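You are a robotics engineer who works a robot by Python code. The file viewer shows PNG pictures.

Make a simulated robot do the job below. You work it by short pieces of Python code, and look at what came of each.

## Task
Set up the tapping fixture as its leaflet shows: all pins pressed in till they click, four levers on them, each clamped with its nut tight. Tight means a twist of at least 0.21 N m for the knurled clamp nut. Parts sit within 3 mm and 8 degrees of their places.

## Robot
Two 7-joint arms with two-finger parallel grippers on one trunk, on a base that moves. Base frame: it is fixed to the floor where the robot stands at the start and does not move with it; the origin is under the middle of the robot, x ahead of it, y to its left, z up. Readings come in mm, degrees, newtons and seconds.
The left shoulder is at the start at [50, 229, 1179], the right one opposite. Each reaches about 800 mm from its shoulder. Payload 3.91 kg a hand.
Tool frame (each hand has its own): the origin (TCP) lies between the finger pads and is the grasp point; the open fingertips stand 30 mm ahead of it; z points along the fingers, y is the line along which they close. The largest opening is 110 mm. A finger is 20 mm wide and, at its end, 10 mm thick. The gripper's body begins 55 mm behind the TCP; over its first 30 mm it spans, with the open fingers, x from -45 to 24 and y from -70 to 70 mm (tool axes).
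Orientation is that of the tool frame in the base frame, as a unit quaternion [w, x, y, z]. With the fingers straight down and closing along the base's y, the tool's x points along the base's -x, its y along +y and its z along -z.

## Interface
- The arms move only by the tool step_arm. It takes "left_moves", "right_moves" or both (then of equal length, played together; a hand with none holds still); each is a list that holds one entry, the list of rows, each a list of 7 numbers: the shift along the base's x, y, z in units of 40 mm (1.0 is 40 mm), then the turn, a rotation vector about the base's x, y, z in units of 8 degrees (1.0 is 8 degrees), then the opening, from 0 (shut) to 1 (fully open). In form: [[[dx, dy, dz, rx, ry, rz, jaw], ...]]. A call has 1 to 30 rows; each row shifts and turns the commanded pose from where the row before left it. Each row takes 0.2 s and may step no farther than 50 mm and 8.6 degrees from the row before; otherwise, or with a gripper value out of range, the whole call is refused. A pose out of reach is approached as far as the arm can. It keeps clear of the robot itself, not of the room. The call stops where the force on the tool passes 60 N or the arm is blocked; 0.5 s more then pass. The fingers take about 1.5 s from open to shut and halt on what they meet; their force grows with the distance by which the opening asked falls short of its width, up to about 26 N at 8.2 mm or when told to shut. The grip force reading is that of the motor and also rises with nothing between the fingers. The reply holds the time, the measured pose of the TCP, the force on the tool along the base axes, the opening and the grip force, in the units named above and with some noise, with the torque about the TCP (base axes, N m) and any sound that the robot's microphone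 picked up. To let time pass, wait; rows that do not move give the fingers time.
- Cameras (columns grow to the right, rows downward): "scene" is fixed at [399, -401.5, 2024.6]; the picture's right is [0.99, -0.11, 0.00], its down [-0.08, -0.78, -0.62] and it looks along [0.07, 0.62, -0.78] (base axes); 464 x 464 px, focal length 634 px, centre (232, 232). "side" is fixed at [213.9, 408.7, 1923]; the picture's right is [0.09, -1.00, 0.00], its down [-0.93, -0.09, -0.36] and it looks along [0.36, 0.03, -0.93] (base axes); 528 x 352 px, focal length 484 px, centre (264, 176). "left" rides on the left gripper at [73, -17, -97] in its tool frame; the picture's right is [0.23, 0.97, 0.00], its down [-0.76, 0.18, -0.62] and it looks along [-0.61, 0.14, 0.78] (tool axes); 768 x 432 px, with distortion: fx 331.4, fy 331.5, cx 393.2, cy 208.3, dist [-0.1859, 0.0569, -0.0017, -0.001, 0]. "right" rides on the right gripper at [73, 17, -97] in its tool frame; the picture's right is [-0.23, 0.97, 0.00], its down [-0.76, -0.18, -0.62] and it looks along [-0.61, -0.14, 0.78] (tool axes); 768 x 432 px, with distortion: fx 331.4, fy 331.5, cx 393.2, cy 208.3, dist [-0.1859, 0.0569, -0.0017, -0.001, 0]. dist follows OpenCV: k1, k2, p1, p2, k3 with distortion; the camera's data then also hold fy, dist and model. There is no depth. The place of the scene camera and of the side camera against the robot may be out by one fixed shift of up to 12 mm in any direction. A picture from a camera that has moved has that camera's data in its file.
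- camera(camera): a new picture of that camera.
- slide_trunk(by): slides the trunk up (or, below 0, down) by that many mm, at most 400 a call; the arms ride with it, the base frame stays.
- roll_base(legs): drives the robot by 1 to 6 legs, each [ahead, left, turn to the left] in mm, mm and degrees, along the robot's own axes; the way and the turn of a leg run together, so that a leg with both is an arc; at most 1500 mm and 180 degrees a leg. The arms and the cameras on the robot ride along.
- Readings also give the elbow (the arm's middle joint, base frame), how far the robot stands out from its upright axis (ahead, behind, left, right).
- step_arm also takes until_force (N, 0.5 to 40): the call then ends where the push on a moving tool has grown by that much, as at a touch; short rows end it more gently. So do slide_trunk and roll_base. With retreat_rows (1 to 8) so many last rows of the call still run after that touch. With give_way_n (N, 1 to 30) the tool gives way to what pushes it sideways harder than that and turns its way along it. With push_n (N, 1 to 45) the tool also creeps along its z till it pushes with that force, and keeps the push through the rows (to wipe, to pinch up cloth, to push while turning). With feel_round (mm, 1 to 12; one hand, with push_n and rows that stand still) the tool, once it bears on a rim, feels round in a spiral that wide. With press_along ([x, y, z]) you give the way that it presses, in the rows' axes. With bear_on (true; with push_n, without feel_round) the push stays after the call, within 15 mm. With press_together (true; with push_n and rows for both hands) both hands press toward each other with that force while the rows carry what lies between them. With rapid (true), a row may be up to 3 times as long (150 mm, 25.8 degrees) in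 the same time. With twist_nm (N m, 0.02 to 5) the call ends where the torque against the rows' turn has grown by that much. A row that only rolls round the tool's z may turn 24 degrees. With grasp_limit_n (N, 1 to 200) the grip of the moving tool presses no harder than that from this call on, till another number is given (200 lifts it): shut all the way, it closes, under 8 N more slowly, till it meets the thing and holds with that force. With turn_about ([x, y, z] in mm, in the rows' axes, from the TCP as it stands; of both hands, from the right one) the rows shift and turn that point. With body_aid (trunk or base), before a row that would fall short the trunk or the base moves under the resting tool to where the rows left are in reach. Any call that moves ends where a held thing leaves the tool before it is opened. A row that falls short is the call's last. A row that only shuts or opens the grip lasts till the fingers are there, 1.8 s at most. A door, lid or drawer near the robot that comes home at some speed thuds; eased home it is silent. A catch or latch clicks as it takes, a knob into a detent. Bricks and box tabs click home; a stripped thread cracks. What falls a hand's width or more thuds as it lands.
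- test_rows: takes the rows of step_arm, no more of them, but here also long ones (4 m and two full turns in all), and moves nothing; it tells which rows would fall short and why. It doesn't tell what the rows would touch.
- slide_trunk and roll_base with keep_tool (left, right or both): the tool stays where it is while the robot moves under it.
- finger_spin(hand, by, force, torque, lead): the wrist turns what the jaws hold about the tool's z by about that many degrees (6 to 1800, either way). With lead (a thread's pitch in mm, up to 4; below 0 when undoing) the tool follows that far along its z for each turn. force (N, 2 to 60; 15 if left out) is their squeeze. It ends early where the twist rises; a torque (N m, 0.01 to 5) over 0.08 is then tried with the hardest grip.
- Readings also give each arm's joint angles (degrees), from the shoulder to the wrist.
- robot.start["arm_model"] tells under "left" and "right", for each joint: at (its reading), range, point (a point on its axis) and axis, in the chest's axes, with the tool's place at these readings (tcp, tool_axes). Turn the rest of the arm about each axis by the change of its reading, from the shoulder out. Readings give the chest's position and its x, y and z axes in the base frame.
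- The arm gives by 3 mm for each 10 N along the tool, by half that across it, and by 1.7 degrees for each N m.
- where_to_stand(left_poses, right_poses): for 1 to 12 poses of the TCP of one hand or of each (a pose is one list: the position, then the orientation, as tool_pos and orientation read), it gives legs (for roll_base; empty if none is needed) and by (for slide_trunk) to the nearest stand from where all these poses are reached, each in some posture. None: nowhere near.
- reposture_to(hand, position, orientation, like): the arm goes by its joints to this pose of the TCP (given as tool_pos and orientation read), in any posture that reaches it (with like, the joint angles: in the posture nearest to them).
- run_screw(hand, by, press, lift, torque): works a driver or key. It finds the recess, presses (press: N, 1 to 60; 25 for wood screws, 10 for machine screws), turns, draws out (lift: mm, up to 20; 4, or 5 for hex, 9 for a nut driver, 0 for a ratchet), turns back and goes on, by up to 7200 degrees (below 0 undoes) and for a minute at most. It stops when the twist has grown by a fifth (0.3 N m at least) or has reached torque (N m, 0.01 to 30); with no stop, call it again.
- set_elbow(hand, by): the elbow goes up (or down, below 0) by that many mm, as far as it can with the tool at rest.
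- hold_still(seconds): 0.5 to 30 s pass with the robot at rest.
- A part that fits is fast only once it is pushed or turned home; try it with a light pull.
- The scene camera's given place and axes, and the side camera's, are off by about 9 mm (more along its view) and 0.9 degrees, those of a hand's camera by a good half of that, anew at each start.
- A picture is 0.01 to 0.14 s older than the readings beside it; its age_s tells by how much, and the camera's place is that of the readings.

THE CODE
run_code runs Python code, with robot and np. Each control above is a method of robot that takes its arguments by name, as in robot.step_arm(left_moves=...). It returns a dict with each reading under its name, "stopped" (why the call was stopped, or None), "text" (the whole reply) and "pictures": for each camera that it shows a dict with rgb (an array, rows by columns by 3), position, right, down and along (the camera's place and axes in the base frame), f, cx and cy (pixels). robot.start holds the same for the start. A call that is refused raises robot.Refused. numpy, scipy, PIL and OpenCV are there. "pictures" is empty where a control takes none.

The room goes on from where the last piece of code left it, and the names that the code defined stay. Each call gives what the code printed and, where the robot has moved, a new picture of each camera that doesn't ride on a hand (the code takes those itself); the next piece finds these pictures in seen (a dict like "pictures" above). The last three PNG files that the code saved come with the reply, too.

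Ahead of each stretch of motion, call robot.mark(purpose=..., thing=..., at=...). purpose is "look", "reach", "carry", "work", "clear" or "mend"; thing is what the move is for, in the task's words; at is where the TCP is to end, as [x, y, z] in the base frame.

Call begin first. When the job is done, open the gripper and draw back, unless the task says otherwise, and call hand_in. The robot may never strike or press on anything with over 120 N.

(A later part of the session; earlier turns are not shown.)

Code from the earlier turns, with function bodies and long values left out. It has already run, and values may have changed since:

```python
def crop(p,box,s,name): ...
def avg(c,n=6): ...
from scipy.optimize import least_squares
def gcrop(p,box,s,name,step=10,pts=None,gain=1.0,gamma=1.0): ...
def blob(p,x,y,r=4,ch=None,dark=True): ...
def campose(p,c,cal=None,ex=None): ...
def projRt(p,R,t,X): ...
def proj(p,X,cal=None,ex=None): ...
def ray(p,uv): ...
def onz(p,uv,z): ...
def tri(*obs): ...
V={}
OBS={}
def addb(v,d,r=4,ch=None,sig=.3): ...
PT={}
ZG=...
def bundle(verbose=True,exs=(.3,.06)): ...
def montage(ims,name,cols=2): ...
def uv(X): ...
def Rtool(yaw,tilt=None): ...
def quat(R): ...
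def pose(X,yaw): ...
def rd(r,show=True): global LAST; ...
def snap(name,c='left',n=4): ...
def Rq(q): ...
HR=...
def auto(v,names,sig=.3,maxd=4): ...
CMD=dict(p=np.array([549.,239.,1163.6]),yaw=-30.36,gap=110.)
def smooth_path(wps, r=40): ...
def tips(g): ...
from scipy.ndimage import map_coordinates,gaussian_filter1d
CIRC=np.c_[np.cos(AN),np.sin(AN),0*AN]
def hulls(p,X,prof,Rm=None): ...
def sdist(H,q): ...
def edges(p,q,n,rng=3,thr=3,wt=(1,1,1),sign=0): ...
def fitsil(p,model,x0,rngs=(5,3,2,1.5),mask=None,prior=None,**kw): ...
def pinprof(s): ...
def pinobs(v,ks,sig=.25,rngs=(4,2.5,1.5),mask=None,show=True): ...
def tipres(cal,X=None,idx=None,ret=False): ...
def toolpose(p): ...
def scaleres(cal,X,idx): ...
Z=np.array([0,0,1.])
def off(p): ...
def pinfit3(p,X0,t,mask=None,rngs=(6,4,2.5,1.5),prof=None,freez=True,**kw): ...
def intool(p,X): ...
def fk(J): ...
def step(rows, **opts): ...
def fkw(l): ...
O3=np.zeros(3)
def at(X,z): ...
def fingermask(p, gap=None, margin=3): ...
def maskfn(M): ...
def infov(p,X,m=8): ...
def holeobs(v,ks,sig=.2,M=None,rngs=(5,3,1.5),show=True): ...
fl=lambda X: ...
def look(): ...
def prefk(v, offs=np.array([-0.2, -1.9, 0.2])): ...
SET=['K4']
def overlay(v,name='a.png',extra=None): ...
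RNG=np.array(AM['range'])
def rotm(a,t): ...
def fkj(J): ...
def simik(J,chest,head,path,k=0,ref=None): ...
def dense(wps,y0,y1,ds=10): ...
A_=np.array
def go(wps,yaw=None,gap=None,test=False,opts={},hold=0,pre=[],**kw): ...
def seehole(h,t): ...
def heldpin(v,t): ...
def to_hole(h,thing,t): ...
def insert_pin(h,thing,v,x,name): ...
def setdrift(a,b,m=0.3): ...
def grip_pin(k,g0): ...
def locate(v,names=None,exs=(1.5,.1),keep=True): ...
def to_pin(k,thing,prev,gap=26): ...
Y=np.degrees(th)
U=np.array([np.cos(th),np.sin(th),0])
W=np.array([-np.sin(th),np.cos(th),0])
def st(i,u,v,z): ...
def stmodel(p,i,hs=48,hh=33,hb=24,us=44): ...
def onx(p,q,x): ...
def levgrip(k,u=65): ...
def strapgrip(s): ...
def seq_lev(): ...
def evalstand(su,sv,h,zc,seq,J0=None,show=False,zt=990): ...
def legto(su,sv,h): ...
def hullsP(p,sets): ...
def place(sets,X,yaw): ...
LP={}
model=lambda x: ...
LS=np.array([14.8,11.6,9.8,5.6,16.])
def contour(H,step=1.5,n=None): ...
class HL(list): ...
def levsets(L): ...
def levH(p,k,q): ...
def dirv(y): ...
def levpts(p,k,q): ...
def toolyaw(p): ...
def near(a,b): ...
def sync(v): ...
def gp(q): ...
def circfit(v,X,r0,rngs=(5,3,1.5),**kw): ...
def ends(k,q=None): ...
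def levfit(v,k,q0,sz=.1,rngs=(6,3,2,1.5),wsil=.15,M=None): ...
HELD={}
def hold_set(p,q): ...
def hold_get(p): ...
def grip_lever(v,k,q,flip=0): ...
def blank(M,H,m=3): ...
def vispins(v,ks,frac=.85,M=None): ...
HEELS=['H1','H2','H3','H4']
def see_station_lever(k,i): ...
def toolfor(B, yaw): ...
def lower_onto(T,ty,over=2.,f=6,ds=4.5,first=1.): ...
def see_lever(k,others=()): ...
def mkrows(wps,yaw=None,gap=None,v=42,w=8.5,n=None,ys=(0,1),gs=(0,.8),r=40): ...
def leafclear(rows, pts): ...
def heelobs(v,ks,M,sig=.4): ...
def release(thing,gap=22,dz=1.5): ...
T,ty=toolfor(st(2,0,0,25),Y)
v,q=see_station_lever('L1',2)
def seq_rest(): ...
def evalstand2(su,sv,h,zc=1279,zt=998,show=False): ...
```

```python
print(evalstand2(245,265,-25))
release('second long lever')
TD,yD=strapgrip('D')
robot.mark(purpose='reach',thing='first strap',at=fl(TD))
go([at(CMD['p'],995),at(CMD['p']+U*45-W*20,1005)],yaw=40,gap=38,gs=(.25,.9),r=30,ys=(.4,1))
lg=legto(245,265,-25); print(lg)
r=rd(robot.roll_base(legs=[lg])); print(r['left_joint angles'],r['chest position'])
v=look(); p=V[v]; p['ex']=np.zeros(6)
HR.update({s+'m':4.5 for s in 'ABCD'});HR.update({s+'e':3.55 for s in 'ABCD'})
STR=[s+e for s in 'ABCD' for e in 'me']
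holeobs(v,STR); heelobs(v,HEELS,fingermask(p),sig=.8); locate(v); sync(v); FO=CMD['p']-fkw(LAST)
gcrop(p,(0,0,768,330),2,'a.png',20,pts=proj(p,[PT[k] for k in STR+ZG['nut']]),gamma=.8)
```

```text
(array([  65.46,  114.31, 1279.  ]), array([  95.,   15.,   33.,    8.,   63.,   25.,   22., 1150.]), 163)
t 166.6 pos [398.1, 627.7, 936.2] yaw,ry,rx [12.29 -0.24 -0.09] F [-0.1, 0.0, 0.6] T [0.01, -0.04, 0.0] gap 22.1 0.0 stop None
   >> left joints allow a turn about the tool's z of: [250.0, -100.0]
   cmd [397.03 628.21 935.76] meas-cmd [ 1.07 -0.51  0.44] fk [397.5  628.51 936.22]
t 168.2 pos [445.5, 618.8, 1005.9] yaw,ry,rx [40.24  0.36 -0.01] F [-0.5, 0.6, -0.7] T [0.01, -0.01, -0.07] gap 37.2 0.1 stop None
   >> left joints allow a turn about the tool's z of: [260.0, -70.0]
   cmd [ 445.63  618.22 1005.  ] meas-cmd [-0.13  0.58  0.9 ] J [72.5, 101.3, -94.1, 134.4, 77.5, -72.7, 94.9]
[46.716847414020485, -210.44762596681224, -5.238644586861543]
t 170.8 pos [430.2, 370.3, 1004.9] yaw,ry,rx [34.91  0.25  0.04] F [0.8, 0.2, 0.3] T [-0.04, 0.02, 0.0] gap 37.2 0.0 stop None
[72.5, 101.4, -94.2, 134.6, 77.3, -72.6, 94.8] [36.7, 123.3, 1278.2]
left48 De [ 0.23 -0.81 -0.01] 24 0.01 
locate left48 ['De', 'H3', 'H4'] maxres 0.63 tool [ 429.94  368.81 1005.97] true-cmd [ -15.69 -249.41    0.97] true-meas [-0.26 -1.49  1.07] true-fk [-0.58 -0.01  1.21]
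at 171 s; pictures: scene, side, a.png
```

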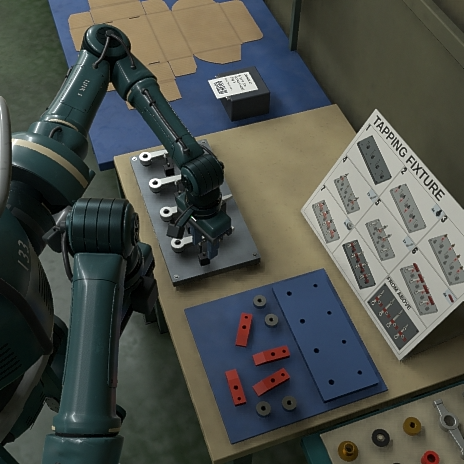

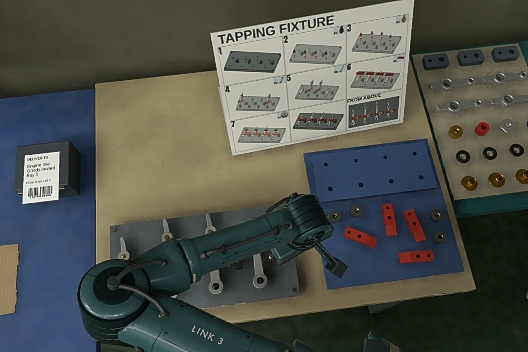

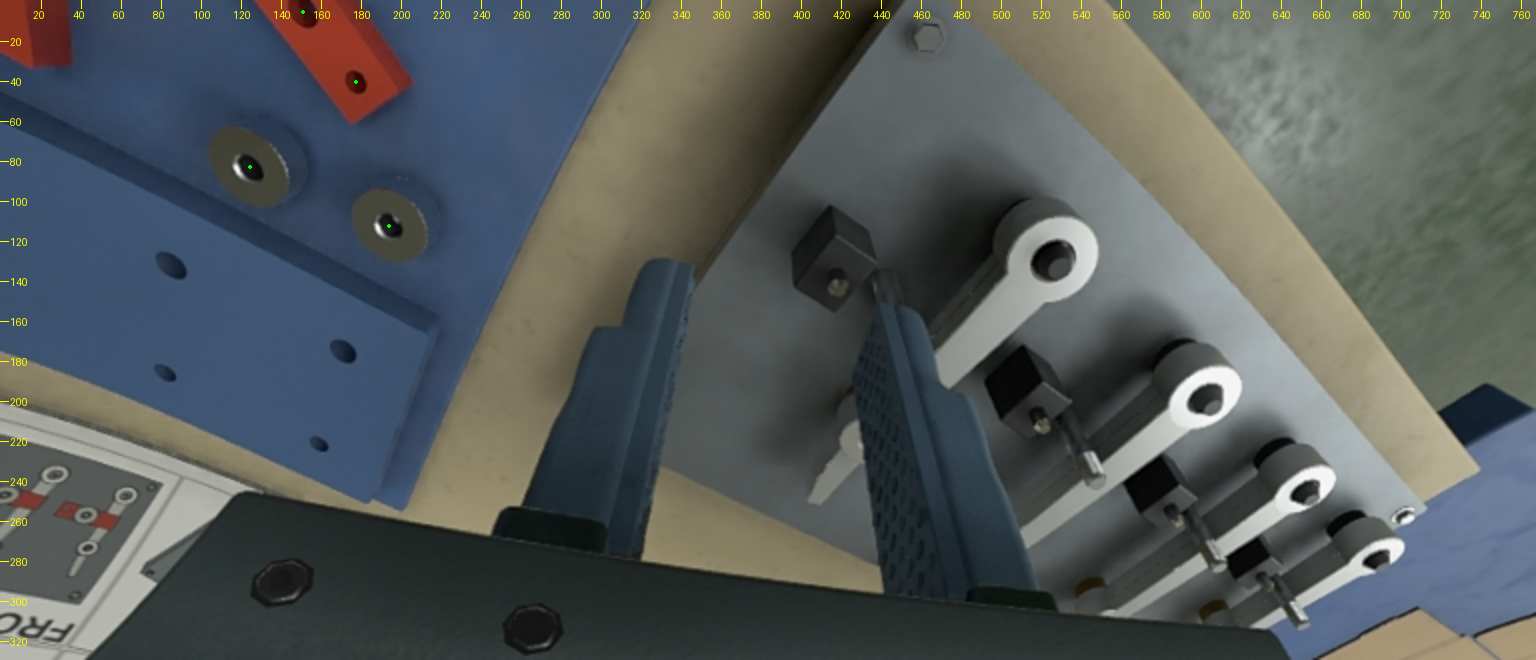

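```python
SP={}
for s in 'ABCD':
    d=PT[s+'e']-PT[s+'m']; SP[s]=np.r_[PT[s+'m'],np.degrees(np.arctan2(d[1],d[0]))]; print(s,SP[s],np.linalg.norm(d))
# strap frame: origin at the middle hole on top, x towards the heel
SS=np.array([11,32,38,14,7,16.])
def strapset(s=None):
    w,lh,ln,h,hn,xs=SS if s is None else s
    return [A_([[x,sg*w,z] for sg in(1,-1) for x,z in((lh,0),(lh,-h),(-xs,0),(-ln,-hn),(-ln,-h))])]
def strapH(p,q,s=None): return hullsP(p,place(strapset(s),q[:3],q[3]))
def sends(q): return q[:3],q[:3]+dirv(q[3])*23
def strapfit(v,q0,sz=.3,rngs=(7,4,2,1.5),wsil=.5):
    p=V[v]; mk=maskfn(fingermask(p,margin=1)); x=np.zeros(4)
    mh=lambda x:[hulls(p,c,[[(r,0)]]) for c,r in zip(sends(q0+x),(4.5,3.55))]
    for rng in rngs:
        E=[]
        for H in mh(x):
            q,n=contour(H); e,ok=edges(p,q,n,rng,thr=5,sign=1,wt=(1,0,0)); E.append(e[ok&mk(q)])
        q,n=contour(strapH(p,q0+x)); e,ok=edges(p,q,n,rng,thr=4,sign=1,wt=(-1,.5,.5)); Es=e[ok&mk(q)]
        f=lambda x:np.concatenate([sdist(H,e) for H,e in zip(mh(x),E)]+[wsil*sdist(strapH(p,q0+x),Es)]+[x/[10,10,sz*3,5]/3]*9)
        x=least_squares(f,x,loss='soft_l1',f_scale=max(.3,rng/5)).x
    print('strap fit',x,[len(e) for e in E],len(Es),[float(np.abs(sdist(H,e)).mean().round(2)) for H,e in zip(mh(x)+[strapH(p,q0+x)],E+[Es]) if len(e)]); return q0+x
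def strappts(p,q): return np.vstack([contour(strapH(p,q),4)[0]]+[proj(p,c+r*CIRC[::3]) for c,r in zip(sends(q),(4.5,3.55))])
def sgp(q): return q[:3]+Z*19
T=sgp(SP['D']); FO=A_([0,-.7,0.]); CMD['p']=fkw(LAST)+FO
go([at(T,970),T+Z*9],yaw=SP['D'][3],gap=38,r=35,ys=(0,.75))
def see_strap(s):
    v=look(); prefk(v,FO); p=V[v]
    q=strapfit(v,SP[s],wsil=.15); print('grip in tool',intool(p,sgp(q)),near(q[3]-toolyaw(p),0))
    gcrop(p,(0,0,768,330),1.7,'a.png',40,pts=strappts(p,q),gamma=.8); return v,q
v,q=see_strap('D'); p=V[v]
model=lambda x:[strapH(p,q+[0,0,0,x[6]],x[:6])]
x,E,r=fitsil(p,model,np.r_[SS,0],mask=maskfn(fingermask(p)),sign=1,wt=(-1,.5,.5),prior=lambda x:(x[:6]-SS)/3); print(x,r)
```

```text
A [463.07 101.63 886.47 -81.01] 22.922254945940427
B [534.93 108.22 886.48  24.48] 23.077000978619548
C [543.69 162.82 886.47   9.67] 23.2980414658772
D [495.53 228.61 886.49  72.45] 23.074079125881347
t 172.9 pos [495.4, 228.8, 913.9] yaw,ry,rx [72.75  0.09 -0.07] F [0.4, -0.6, 0.3] T [0.01, 0.02, 0.0] gap 37.2 0.1 stop None
   >> left joints allow a turn about the tool's z of: [320.0, -20.0]
   cmd [495.53 228.61 914.49] meas-cmd [-0.13  0.19 -0.59] J [66.8, 64.5, -96.3, 113.0, 69.2, -69.3, 150.4]
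strap fit [ 0.32  1.32 -0.12 -0.37] [41, 29] 273 [0.15, 0.12, 0.49]
grip in tool [-1.17  0.35 10.12] -0.39923285451743595
[11.11 32.24 38.92  7.87  5.57 16.03  0.17] 0.012646517922576095
at 173 s; pictures: scene, side, a.png
```

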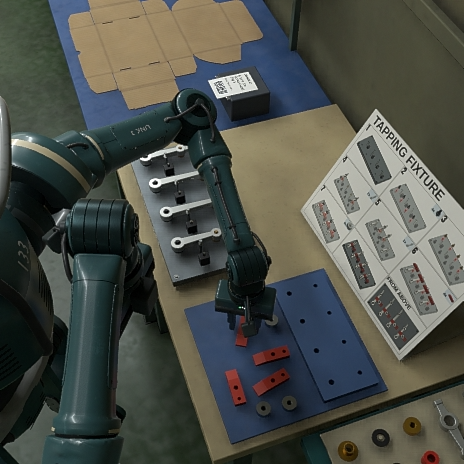

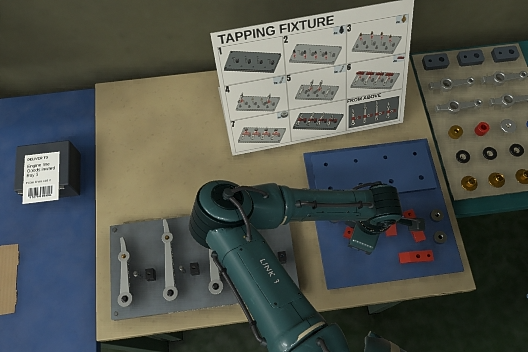

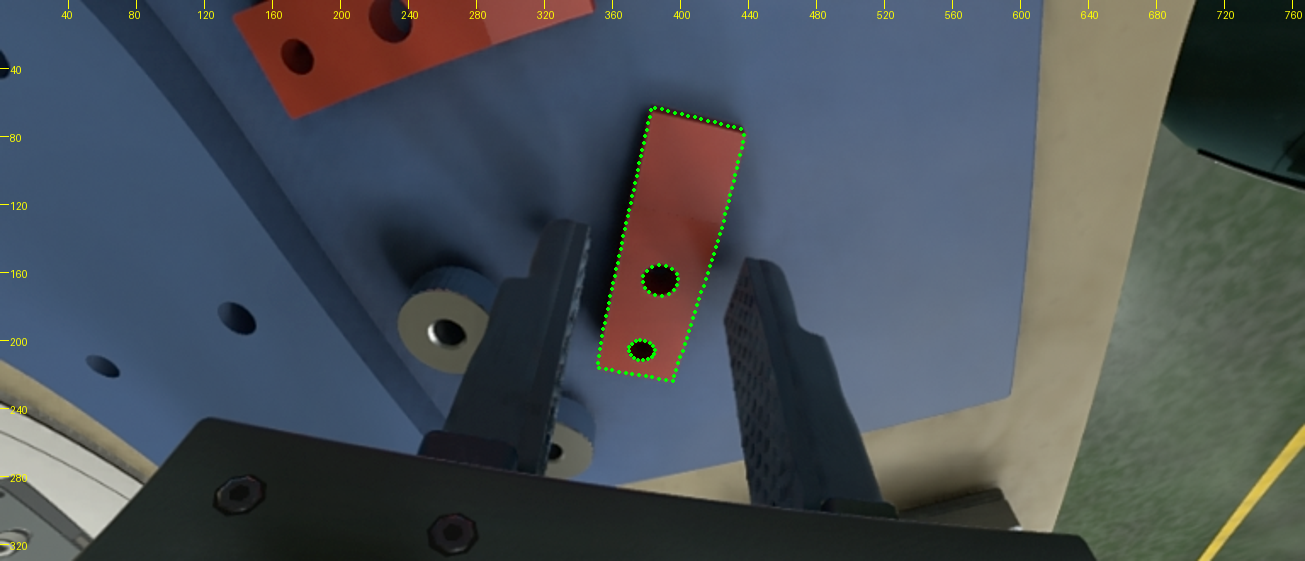

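```python
vD=v;qD=q
for vv in ['left48','left5','left6','left38','left39']:
    p=V[vv]; model=lambda x:[strapH(p,SP['D']+[x[6],x[7],0,0],x[:6])]
    x,E,r=fitsil(p,model,np.r_[SS,0,0],mask=maskfn(fingermask(p)),sign=1,wt=(-1,.5,.5),prior=lambda x:np.r_[(x[:6]-SS)/[.05,.05,1,5,3,3],x[6:]/.2]); print(vv,x,r)
for vv in ['left48','left5','left8','left21',vD]:
  for k in ['N1','N2']:
    p=V[vv]
    if not infov(p,PT[k],30): continue
    model=lambda x:[hulls(p,PT[k]+[x[0],x[1],0],[[(x[2],0)]])]
    x,E,r=fitsil(p,model,[0,0,14],mask=maskfn(fingermask(p)),sign=1,wt=(-1,-.3,.5)); print(vv,k,x,r)
def nutpts(p,X,h=19,R=14.5): return proj(p,np.vstack([X+R*CIRC[::2],X+R*CIRC[::2]-Z*h]))
montage([gcrop(V['left5'],(35,180,160,245),6,None,gamma=.7,pts=np.vstack([nutpts(V['left5'],PT[k]) for k in('N1','N2')])),gcrop(V['left21'],(20,85,130,160),6,None,gamma=.7,pts=nutpts(V['left21'],PT['N1'])),gcrop(V['left8'],(435,0,630,85),3.8,None,gamma=.7),gcrop(V['left48'],(100,0,225,80),6,None,gamma=.7,pts=strappts(V['left48'],SP['D']))],'a.png')
```

```text
left48 [11.   32.   37.97 11.78  7.   15.54 -0.17 -0.16] 0.21749953082228046
left5 [11.   32.   37.96 11.86  6.99 17.45 -0.74 -0.  ] 0.2665688447477521
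left6 [11.   32.   13.03 11.46  7.    0.23 -0.31 -0.01] 0.23448220609509463
left38 [10.84 32.   38.1  12.    5.72 14.45 -0.91 -0.01] 0.006599807100542421
left39 [10.86 32.   38.45 11.93  5.71 14.87 -0.86 -0.54] 0.004820439110858388
left48 N1 [ 0.21  0.48 13.92] 0.2429304658052729
left48 N2 [ 0.5  -0.01 13.94] 0.23527883988203513
left5 N1 [-0.32  0.45 14.  ] 0.1624648242520479
left5 N2 [ 0.06  0.05 14.21] 0.24162293195018947
left8 N1 [ 0.05  0.57 13.56] 0.007949428265078495
left21 N1 [-0.16  0.81 13.96] 0.23810770261994918
left49 N1 [ 0.31  1.33 13.11] 0.22797070764194416
left49 N2 [ 1.1   0.94 13.93] 0.009786540588379466
at 173 s; pictures: a.png
```

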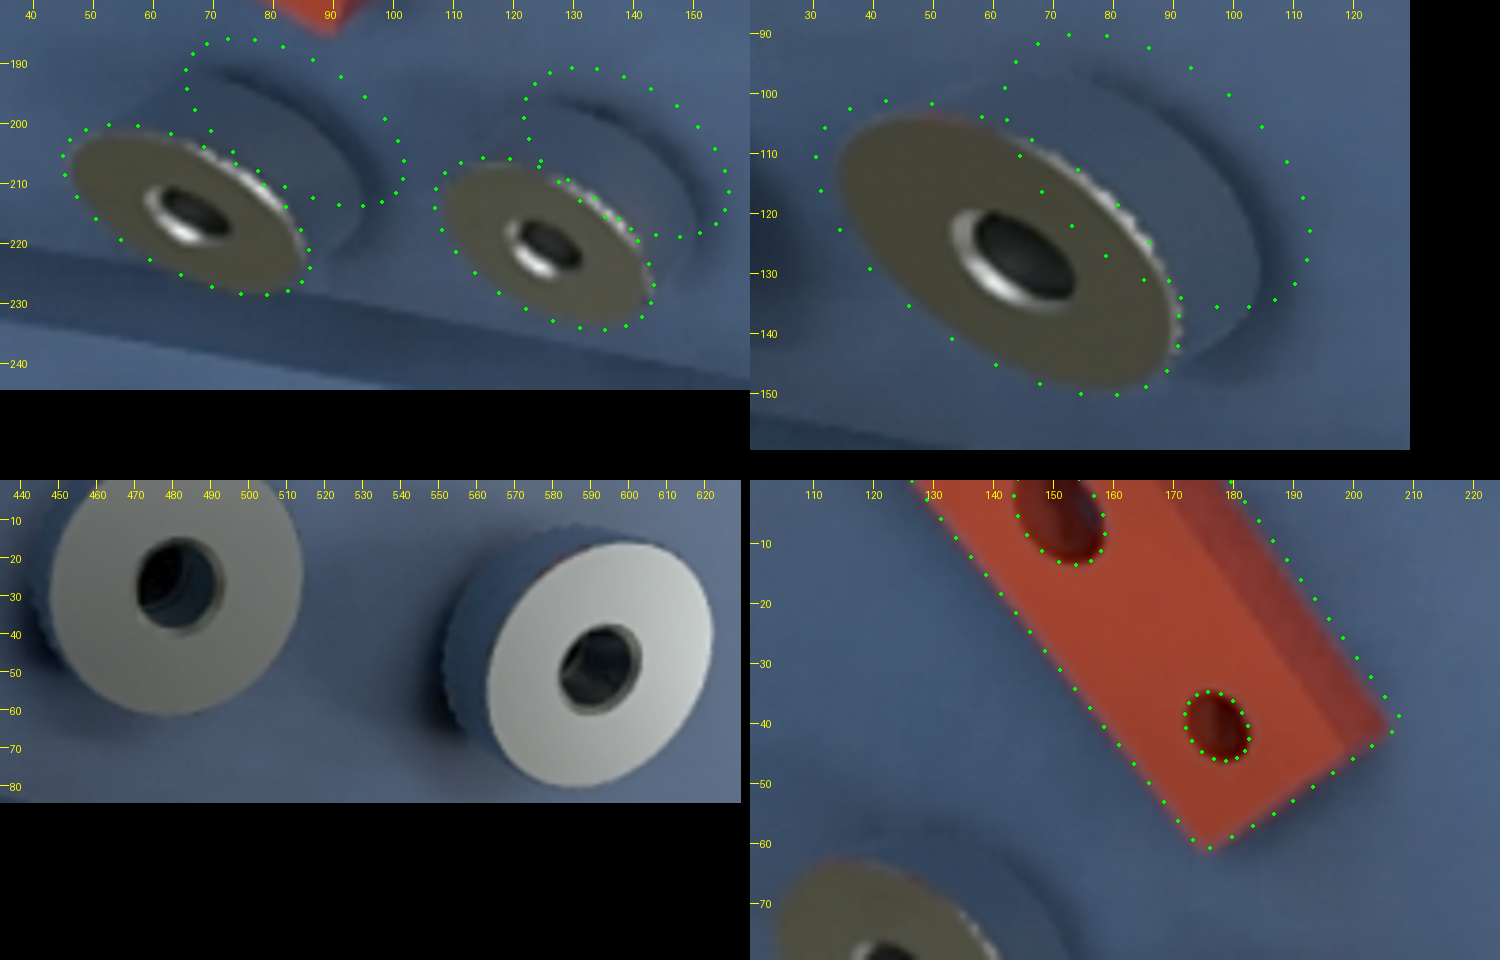

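```python
SS=np.array([11,32,38.2,12,5.7,15.])
def sgp(q): return q[:3]+Z*20.5
def grip_strap(v,q):
    sync(v); o=CMD['p']-fkw(LAST)
    d=sgp(q)-CMD['p']; dy=near(q[3]-CMD['yaw'],0); assert abs(dy)<3 and np.linalg.norm(d)<14
    step([(d*[1,1,.6],dy,32),(d*[0,0,.4],0,28),(O3,0,0)])
    v=look(); prefk(v,o); q2=strapfit(v,q,sz=.4); hold_set(V[v],q2); sync(v)
    gcrop(V[v],(290,40,500,260),3,'b.png',20,pts=strappts(V[v],q2),gamma=.8)
    assert 18<LAST['left_finger_gap']<23
    return v
FEAT={}
for i in (1,2,3,4):
    PT['P%d'%i]=st(i,0,0,25); FEAT['P%d'%i]=([[(6.4,-.8),(5.9,2),(3.45,6.2)]],dict(sign=1,thr=6))
    PT['Q%d'%i]=PT['S%d'%i]+Z*25; FEAT['Q%d'%i]=([[(11.3,-.4)]],dict(sign=0,thr=3))
    PT['O%d'%i]=st(i,0,0,25); FEAT['O%d'%i]=([[(14.5,-.4)]],dict(sign=0,thr=3))
def featobs(v,ks,M,sig=.4,rngs=(5,3,1.5),show=True):
    p=V[v]; mk=maskfn(M)
    for k in ks:
        OBS.pop((v,k),None)
        if not infov(p,PT[k],25) or np.linalg.norm(PT[k]-p['position'])>290: continue
        prof,kw=FEAT[k]; model=lambda x:[hulls(p,PT[k]+[x[0],x[1],0],prof)]
        c=contour(model([0,0])[0])[0]
        if mk(c).mean()<.8: continue
        x,E,r=fitsil(p,model,[0,0],rngs=rngs,mask=mk,**kw)
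        if show: print('  ',k,uv(np.r_[x,0])[:2],len(E),len(c),round(r,2))
        if len(E)>.4*len(c): OBS[(v,k)]=(proj(p,PT[k]+[x[0],x[1],0])[0],sig)
def featpts(p): return np.vstack([contour(hulls(p,PT[k],FEAT[k][0]),4)[0] for k in FEAT if infov(p,PT[k])])
def locstation(v,M):
    featobs(v,[k for k in FEAT if k[0]=='P'],M,.3,(7,3,1.5),False)
    if any(vv==v for vv,_ in OBS): locate(v,exs=(1,.1))
    featobs(v,[k for k in FEAT if k[0]!='P'],M,.5,(3,1.5)); locate(v,exs=(1,.1))
def see_station_strap(i):
    v=look(); p=V[v]; prefk(v,FO)
    M=blank(fingermask(p),strapH(p,hold_get(p)),4); locstation(v,M)
    q=strapfit(v,hold_get(p),sz=.1,rngs=(3,2,1.5)); sync(v)
    m,e=sends(q); print('stud hole off',uv(m-st(i,44,-28,0)),'heel hole off',uv(e-st(i,44,-51,0)))
    gcrop(p,(0,0,768,330),1.7,'a.png',40,pts=np.vstack([strappts(p,q),featpts(p)]),gamma=.8)
    return v,q
def carry_strap(i,thing):
    T,ty=toolfor(st(i,44,-28,37),Y-90); print(T,ty)
    robot.mark(purpose='carry',thing=thing,at=fl(T))
    go([at(CMD['p'],995),at(T,1002),T+Z*29],yaw=ty,r=36,ys=(.08,.9))
    return (T,ty)+see_station_strap(i)
q=strapfit(vD,SP['D'])
v=grip_strap(vD,q)
T,ty,v,q=carry_strap(1,'first strap')
```

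```text
strap fit [ 0.3   1.54 -0.3  -0.35] [41, 29] 273 [0.3, 0.08, 0.24]
t 174.0 pos [494.6, 230.2, 906.9] yaw,ry,rx [72.02 -0.07 -0.09] F [-0.1, -1.0, 0.6] T [0.01, 0.02, 0.03] gap 21.7 25.5 stop None
   >> left joints allow a turn about the tool's z of: [320.0, -20.0]
   cmd [495.83 230.16 906.69] meas-cmd [-1.23  0.04  0.21] fk [495.68 231.18 907.62]
strap fit [-0.27  1.23 -0.61 -0.09] [43, 30] 175 [0.33, 0.04, 0.37]
held {'x': array([-0.84,  0.39, 22.03]), 'yaw': np.float64(-0.01839644543582608)}
[362.97 686.55 950.62] -77.30531431057187
t 179.0 pos [362.5, 685.4, 980.1] yaw,ry,rx [-77.25  -0.02   0.57] F [0.2, 0.7, -1.7] T [0.0, 0.01, 0.03] gap 21.9 26.1 stop None
   >> left joints allow a turn about the tool's z of: [80.0, -300.0]
   cmd [362.97 686.55 979.62] meas-cmd [-0.47 -1.15  0.48] J [73.6, 130.9, -108.7, 97.7, 97.2, -58.0, -89.2]
locate left51 ['P1'] maxres 0.04 tool [362.51 686.58 979.42] true-cmd [-0.46  0.03 -0.2 ] true-meas [ 0.01  1.18 -0.68] true-fk [ 0.64  0.61 -0.43]
   Q1 [-0.65  0.58] 67 92 0.25
   O1 [-0.95  0.87] 98 132 0.35
locate left51 ['P1', 'Q1', 'O1'] maxres 1.63 tool [362.79 686.51 980.01] true-cmd [-0.19 -0.04  0.38] true-meas [ 0.29  1.11 -0.09] true-fk [0.92 0.55 0.16]
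strap fit [-0.65  1.36  1.73  0.11] [44, 30] 179 [0.4, 0.08, 0.25]
stud hole off [-0.47  1.66 68.11] heel hole off [-0.44  1.66 68.11]
at 179 s; pictures: scene, side, b.png, a.png
```

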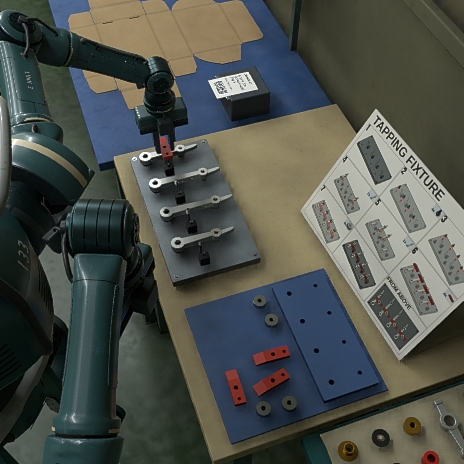

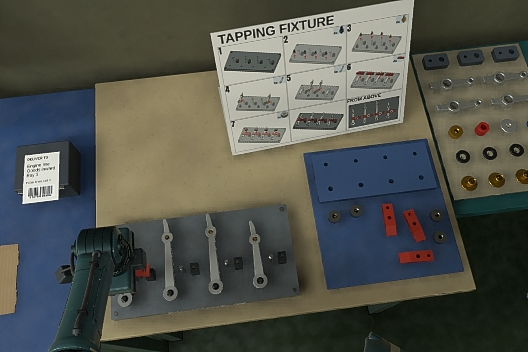

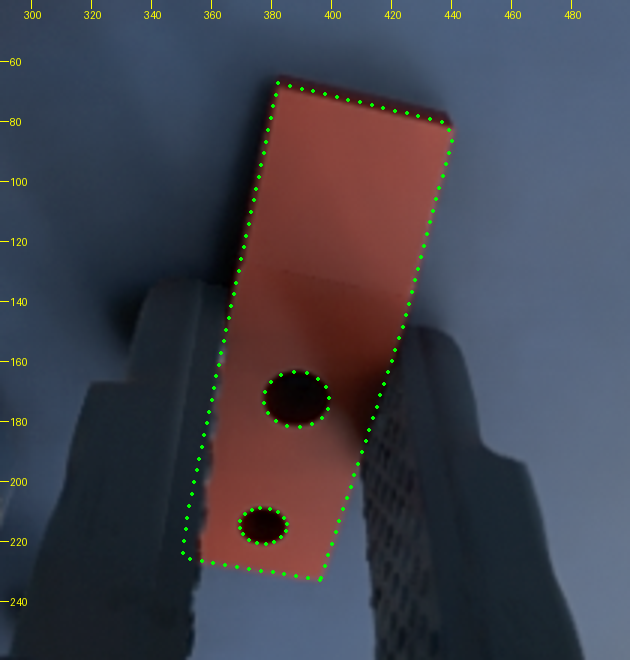

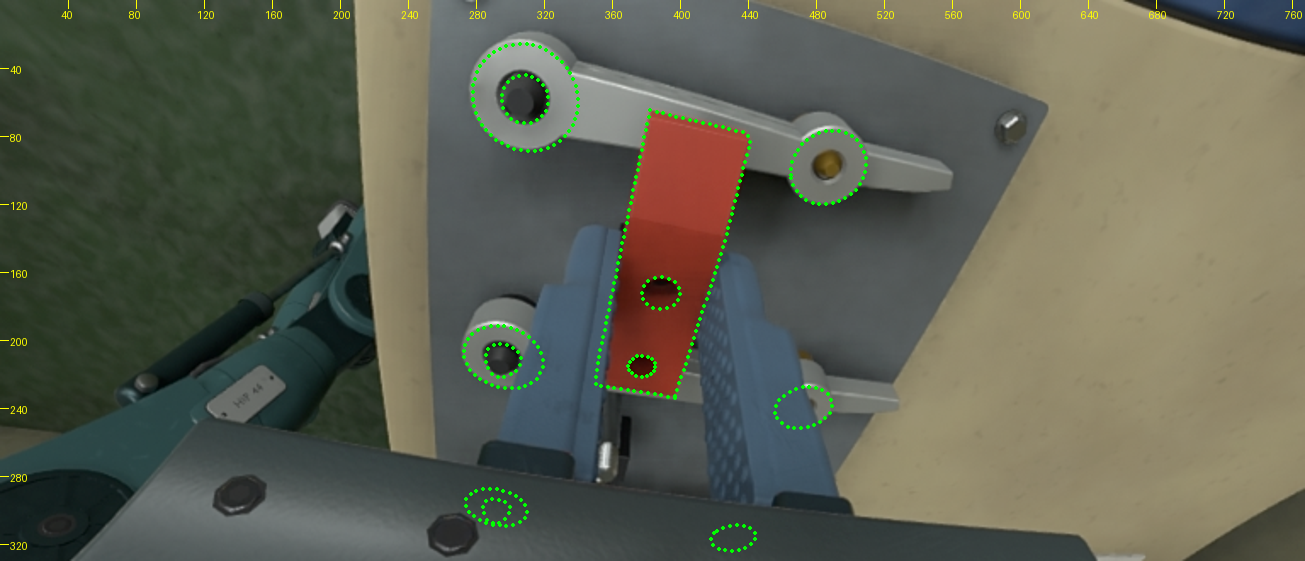

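```python
from scipy.ndimage import spline_filter
def edges(p,q,n,rng=3,thr=3,wt=(1,1,1),sign=0):
    if p.get('_id')!=id(p['rgb']):
        a=(p['rgb']/255.)**1.0*255; p['_sp']=[spline_filter(a[:,:,c],mode='nearest') for c in range(3)]; p['_id']=id(p['rgb'])
    t=np.arange(-rng-1,rng+1.01,.25); xy=q[:,None,:]+t[None,:,None]*n[:,None,:]
    pr=np.stack([map_coordinates(p['_sp'][c],[xy[...,1],xy[...,0]],order=3,mode='nearest',prefilter=False) for c in range(3)],-1)
    g=gaussian_filter1d(pr,2.,axis=1,order=1)*4
    g=np.linalg.norm(g*wt,axis=2)/np.linalg.norm(wt) if sign==0 else sign*(g@np.array(wt))/np.abs(wt).sum()
    g=g[:,4:-4];t=t[4:-4]; i=g.argmax(1); h,w=p['rgb'].shape[:2]
    ok=(g.max(1)>thr)&(i>0)&(i<len(t)-1)&(q[:,0]>4)&(q[:,1]>4)&(q[:,0]<w-5)&(q[:,1]<h-5)
    j=np.clip(i,1,len(t)-2); ar=np.arange(len(q)); a,b,c=g[ar,j-1],g[ar,j],g[ar,j+1]
    tt=t[j]+.25*np.clip((a-c)/(2*(a-2*b+c)-1e-9),-.5,.5)
    return q+tt[:,None]*n,ok
def circ2(p,X,r0,**kw):
    model=lambda x:[hulls(p,X+[x[0],x[1],0],[[(r0+x[2],0)]])]; x=np.zeros(3); mk=maskfn(fingermask(p,margin=1))
    for rng in (4,2,1.5):
        q,n=contour(model(x)[0],1); e,ok=edges(p,q,n,rng,**kw); e=e[ok&mk(q)]
        s=least_squares(lambda x:sdist(model(x)[0],e),x,loss='soft_l1',f_scale=.3); x=s.x
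    return X+[x[0],x[1],0],r0+x[2],len(e),np.abs(s.fun).mean()
for vv,qq in (('left49',SP['D']+[.3,1.5,0,0]),('left50',SP['D']+[0,2.2,0,0]),(v,q),('left38',SP['D']),('left39',SP['D']),('left5',SP['D'])):
    p=V[vv]; o=[circ2(p,c,r,sign=1,wt=(1,.3,.1),thr=1.5) for c,r in zip(sends(qq),(4.5,3.5))]
    print(vv,[intool(p,a[0]) for a in o],np.linalg.norm(o[0][0]-o[1][0]).round(3),[np.round(a[1:],2) for a in o])
p=V[v]
montage([gcrop(p,(265,5,355,100),7,None,pts=featpts(p)),gcrop(p,(445,50,535,145),7,None,pts=featpts(p)),gcrop(p,(255,160,345,255),7,None,pts=featpts(p)),gcrop(p,(340,150,430,245),7,None,pts=strappts(p,q),gamma=.7)],'a.png')
```

```text
left49 [array([-1.03,  0.24, 28.99]), array([-24.16,   0.16,  28.98])] 23.129 [array([ 4.48, 62.  ,  0.06]), array([ 3.52, 43.  ,  0.04])]
left50 [array([-0.07,  0.16, 21.13]), array([-23.12,   0.24,  21.12])] 23.052 [array([ 4.47, 64.  ,  0.06]), array([ 3.51, 44.  ,  0.05])]
left51 [array([ 0.38,  0.02, 20.3 ]), array([-22.29,   0.08,  20.11])] 22.667 [array([ 4.48, 65.  ,  0.1 ]), array([ 3.53, 45.  ,  0.06])]
left38 [array([  7.49, 225.88,  72.11]), array([ 19.02, 206.14,  72.18])] 22.861 [array([ 4.35, 35.  ,  0.05]), array([ 3.49, 30.  ,  0.04])]
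left39 [array([  6.86, 226.62,  47.32]), array([ 18.53, 206.83,  47.35])] 22.974 [array([ 4.37, 40.  ,  0.06]), array([ 3.52, 34.  ,  0.06])]
left5 [array([ -70.11, -225.96,   84.33]), array([ -81.81, -206.05,   84.27])] 23.101 [array([ 4.47, 44.  ,  0.04]), array([ 3.58, 30.  ,  0.06])]
at 179 s; pictures: a.png
```

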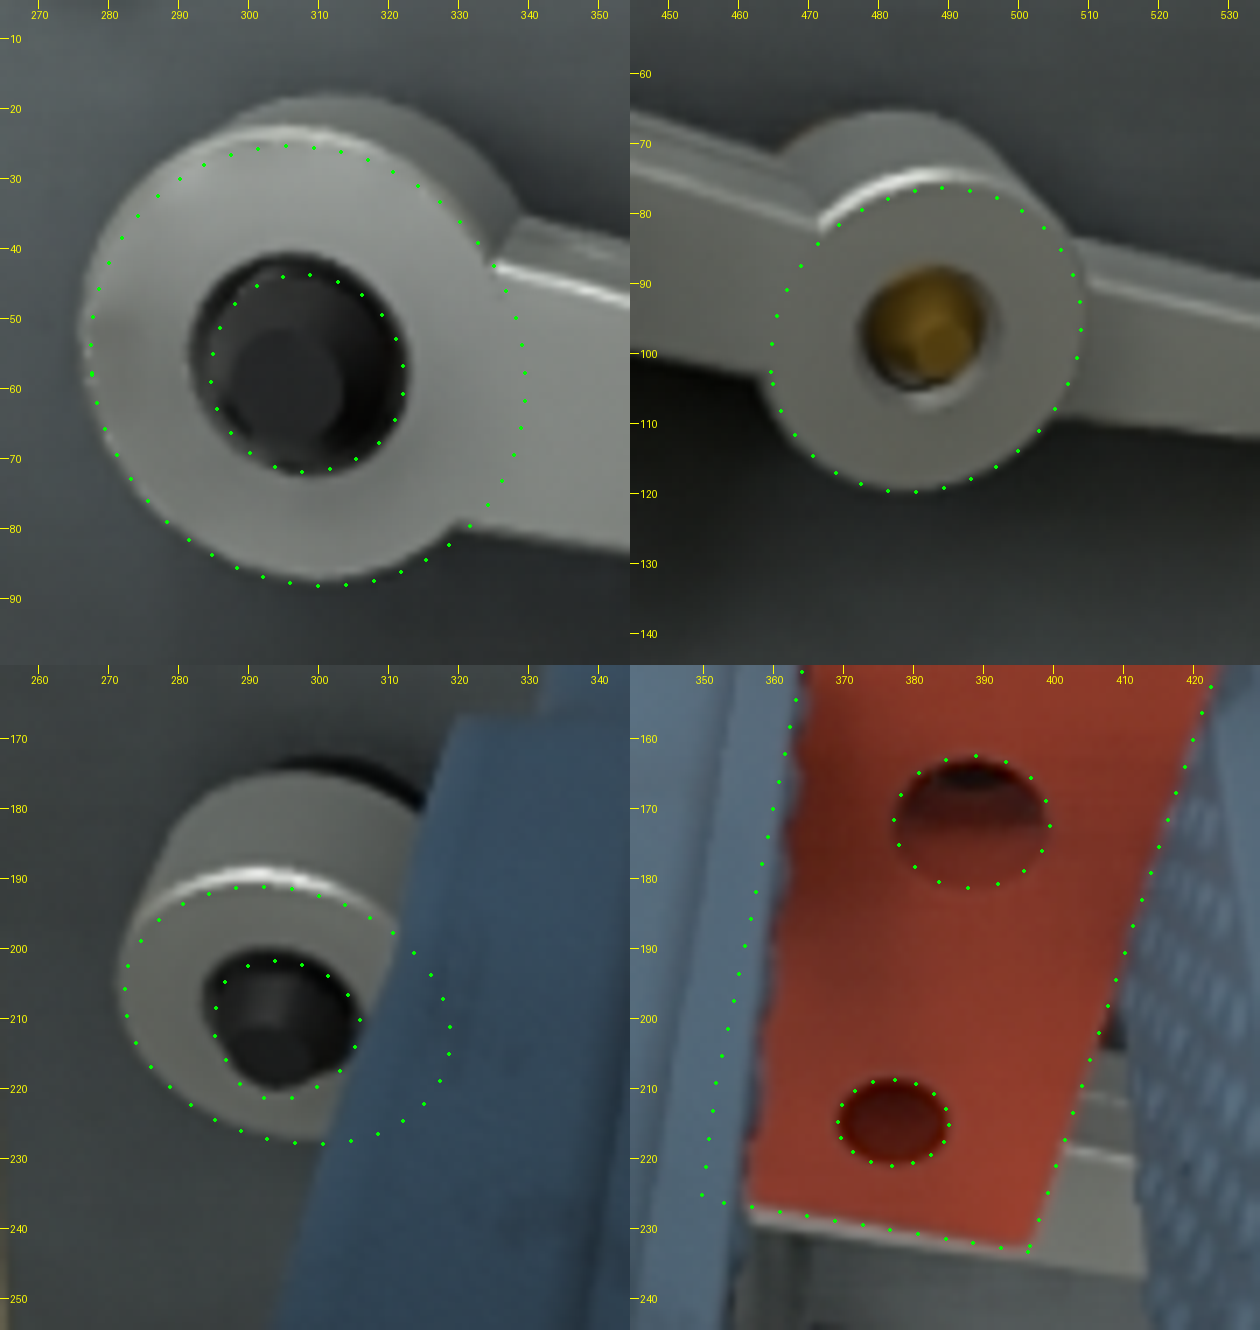

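```python
HELD.update(x=A_([.07,.13,20.9]),yaw=.1)
LS[:2]=[14.9,11.9]
def featH(p,k,x):
    i=int(k[1]); d=A_([x[0],x[1],0]); dr=x[2] if len(x)>2 else 0
    if k[0]=='P': return hulls(p,PT[k]+d,[[(7.2+dr,0),(5.9,2),(3.45,6.2)]])
    L=88 if i in(1,4) else 116; j=0 if k[0]=='O' else 1
    LS[j]+=dr; S_=levsets(L); LS[j]-=dr
    S_=[S_[j]]+S_[2:]
    H=HL(hullsP(p,place(S_,st(i,0,0,25)+d,Y))); H.n=1; return H
def featobs(v,ks,M,sig=.4,rngs=(5,3,1.5),show=True):
    p=V[v]; mk=maskfn(M)
    for k in ks:
        OBS.pop((v,k),None)
        if not infov(p,PT[k],20) or np.linalg.norm(PT[k]-p['position'])>290: continue
        model=lambda x:[featH(p,k,x)]
        c=contour(model([0,0])[0])[0]; fr=mk(c).mean()
        if fr<.55: continue
        x,E,r=fitsil(p,model,[0,0,0],rngs=rngs,mask=mk,prior=lambda x:np.repeat(x[2]/.3,6),**(dict(sign=1,thr=6) if k[0]=='P' else dict(sign=0,thr=3)))
        if show: print('  ',k,uv(np.r_[x[:2],0])[:2],'dr %.2f'%x[2],len(E),len(c),round(r,2))
        if len(E)>.4*len(c) and abs(x[2])<.6: OBS[(v,k)]=(proj(p,PT[k]+[x[0],x[1],0])[0],sig/fr)
def featpts(p): return np.vstack([contour(featH(p,k,[0,0]),4)[0] for k in FEAT if infov(p,PT[k])])
def locstation(v,M,show=False):
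    featobs(v,[k for k in FEAT if k[0]=='P'],M,.4,(7,3,1.5),show)
    e0=V[v]['ex'].copy()
    if any(vv==v for vv,_ in OBS): locate(v,names=['P1','P2','P3','P4'],exs=(1,.1))
    featobs(v,[k for k in FEAT if k[0]!='P'],M,.5,(3,1.5),show); V[v]['ex']=e0; locate(v,exs=(.8,.1))
p=V[v]; prefk(v,A_([0,-.7,-.3])); M=blank(fingermask(p,margin=2),strapH(p,hold_get(p)),3); locstation(v,M,True); sync(v)
q=hold_get(p); m,e=sends(q); print('stud hole off',uv(m-st(1,44,-28,0)),'heel hole off',uv(e-st(1,44,-51,0)))
montage([gcrop(p,(265,5,355,100),7,None,pts=featpts(p)),gcrop(p,(445,50,535,145),7,None,pts=featpts(p)),gcrop(p,(255,160,345,255),7,None,pts=featpts(p)),gcrop(p,(330,200,420,295),7,None,pts=stmodel(p,2,48.5),gamma=.7)],'a.png')
# stud top check in earlier well placed views
for vv,i in [('left21',3),('left21',4),('left24',2),('left27',1),('left30',1),('left12',2),('left12',3),('left5',3),('left15',3)]:
    pp=V[vv]; o=circ2(pp,st(i,44,-28,48.7),3.1,sign=0,thr=3); print(vv,i,uv(o[0]-st(i,44,-28,0)),np.round(o[1:],2),uv(pp['position']-o[0]))
```

```text
P1 [-1.69 -0.44] dr 0.09 67 66 0.08
locate left51 ['P1'] maxres 0.10 tool [363.31 685.93 979.23] true-cmd [ 0.52 -0.59 -0.78] true-meas [ 0.81  0.53 -0.87] true-fk [ 1.45 -0.04 -0.62]
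   Q1 [-0.33  0.26] dr 0.08 65 62 0.12
   O1 [0.01 0.25] dr -0.02 107 108 0.1
   O2 [0.15 1.21] dr 0.02 49 79 0.08
locate left51 ['P1', 'Q1', 'O1', 'O2'] maxres 0.81 tool [363.36 685.94 979.84] true-cmd [ 0.57 -0.57 -0.17] true-meas [ 0.86  0.54 -0.26] true-fk [ 1.49 -0.02 -0.01]
stud hole off [ 0.05  0.39 67.34] heel hole off [ 0.09  0.39 67.34]
left21 3 [ 0.19  0.34 48.7 ] [ 3.04 49.    0.06] [-27.4  -82.47 109.6 ]
left21 4 [-0.38  0.26 48.7 ] [ 3.64 64.    0.52] [-26.82   9.66 109.61]
left24 2 [-0.03  0.43 48.7 ] [ 3.1 60.   0.1] [ -2.89 -81.19 106.6 ]
left27 1 [-0.1   0.43 48.7 ] [ 3.09 61.    0.09] [  0.02 -81.31 108.6 ]
left30 1 [-0.55  0.2  48.7 ] [ 3.66 65.    0.49] [-28.48  10.81 106.6 ]
code66:20: RuntimeWarning: Mean of empty slice.
  return X+[x[0],x[1],0],r0+x[2],len(e),np.abs(s.fun).mean()
numpy/_core/_methods.py:144: RuntimeWarning: invalid value encountered in scalar divide
  ret = ret.dtype.type(ret / rcount)
left12 2 [ 0.   0.  48.7] [3.1 0.  nan] [-118.45  -79.48  107.7 ]
left12 3 [ 0.   0.  48.7] [3.1 0.  nan] [-118.47   12.51  107.7 ]
left5 3 [-0.18 -1.67 48.7 ] [ 4.71 25.    0.36] [-116.53  -80.1   127.3 ]
left15 3 [ 0.69 -0.52 48.7 ] [ 3.01 30.    0.07] [-118.33  103.76  108.3 ]
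at 179 s; pictures: a.png
```

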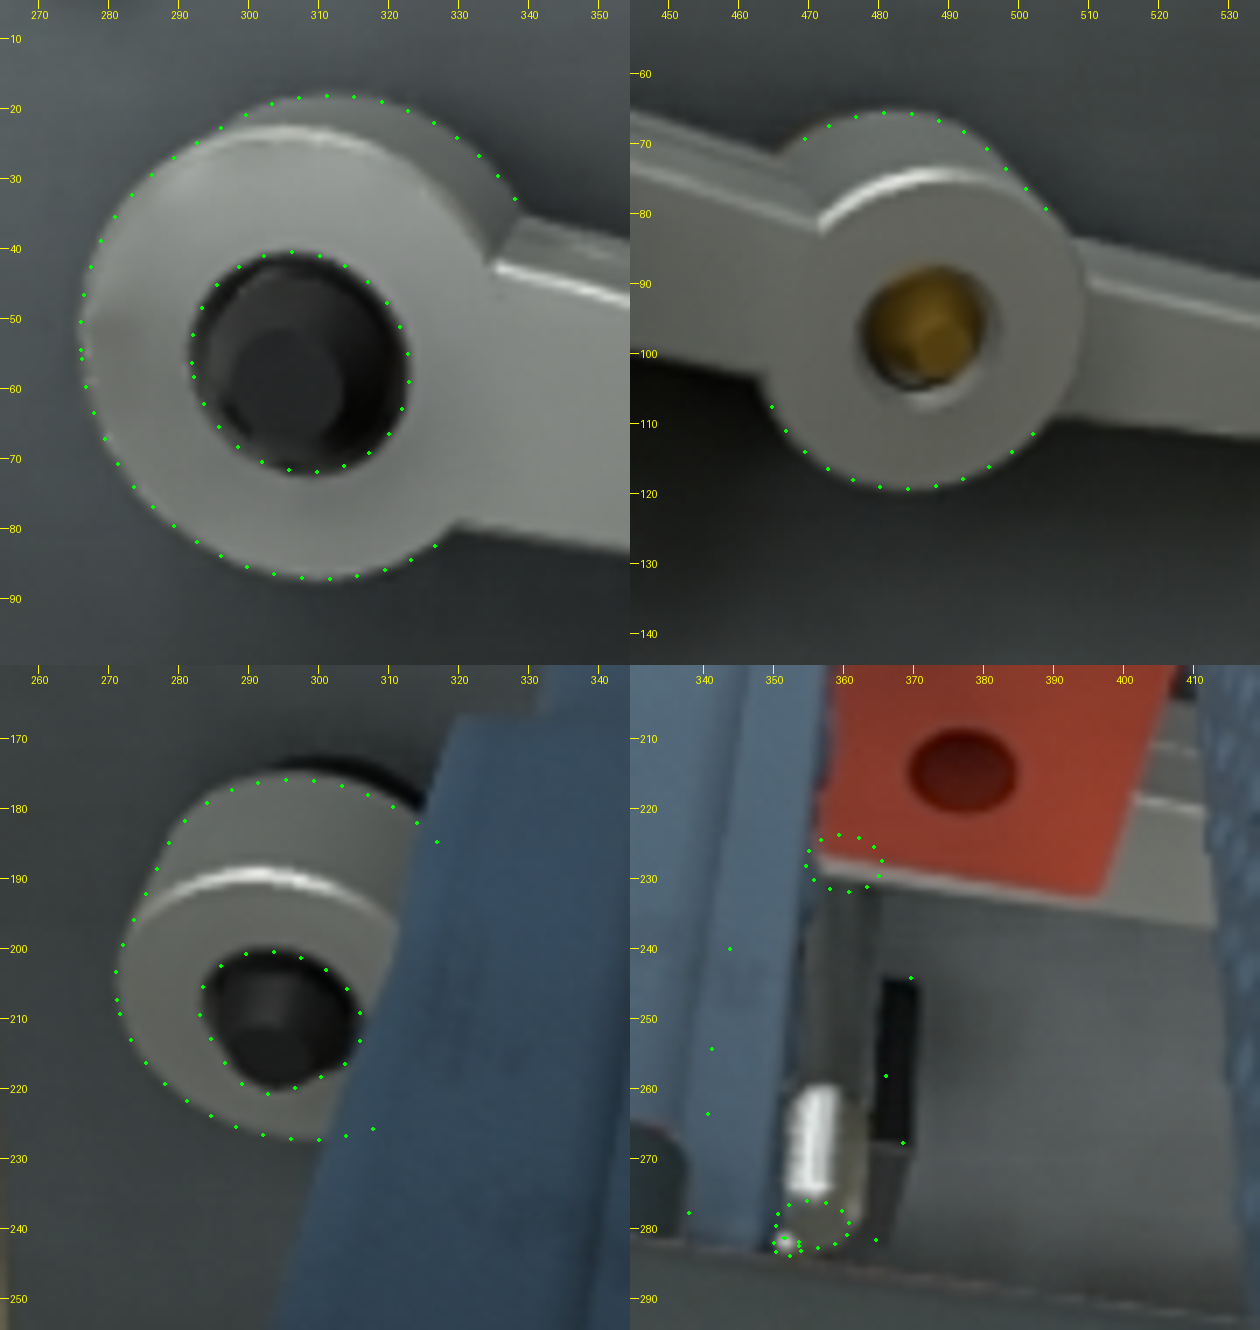

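```python
def see_station_strap(i):
    v=look(); p=V[v]; prefk(v,FO)
    M=blank(fingermask(p,margin=2),strapH(p,hold_get(p)),3); locstation(v,M)
    q=hold_get(p); sync(v)
    o=circ2(p,sends(q)[1],3.5,sign=1,wt=(1,.3,.1),thr=1.5); print('heel hole shift in hand',uv(o[0]-sends(q)[1]))
    m,e=sends(q); print('stud hole off',uv(m-st(i,44,-28,0)),'heel hole off',uv(e-st(i,44,-51,0)))
    gcrop(p,(0,0,768,330),1.7,'a.png',40,pts=np.vstack([strappts(p,q),featpts(p)]),gamma=.8)
    return v,q
FO=CMD['p']-fkw(LAST)
T,ty=toolfor(st(1,44,-28,37),Y-90)
r=lower_onto(T,ty,over=2.7,f=7)
v,q=see_station_strap(1); print(T)
```

```text
correction [ 0.02 -0.23 -1.  ] -0.10929154235378746 32.04214319140631
t 181.1 pos [362.2, 685.9, 947.6] yaw,ry,rx [-77.18  -0.2    0.43] F [0.5, 2.0, 5.2] T [-0.16, 0.06, -0.02] gap 22.0 25.8 stop None
   >> left joints allow a turn about the tool's z of: [80.0, -300.0]
   cmd [363.43 685.73 946.8 ] meas-cmd [-1.23  0.17  0.8 ] fk [361.88 685.45 949.21]
locate left52 ['P1'] maxres 0.06 tool [363.43 686.64 948.77] true-cmd [0.01 0.91 1.97] true-meas [1.23 0.74 1.17] true-fk [ 1.55  1.19 -0.44]
locate left52 ['P1', 'Q1', 'O1'] maxres 0.39 tool [363.39 686.32 948.38] true-cmd [-0.03  0.6   1.58] true-meas [1.19 0.42 0.78] true-fk [ 1.51  0.87 -0.83]
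heel hole shift in hand [0.02 0.05 0.  ]
stud hole off [ 0.17  0.71 35.88] heel hole off [ 0.24  0.71 35.88]
[363.43 685.73 949.5 ]
at 181 s; pictures: scene, side, a.png
```

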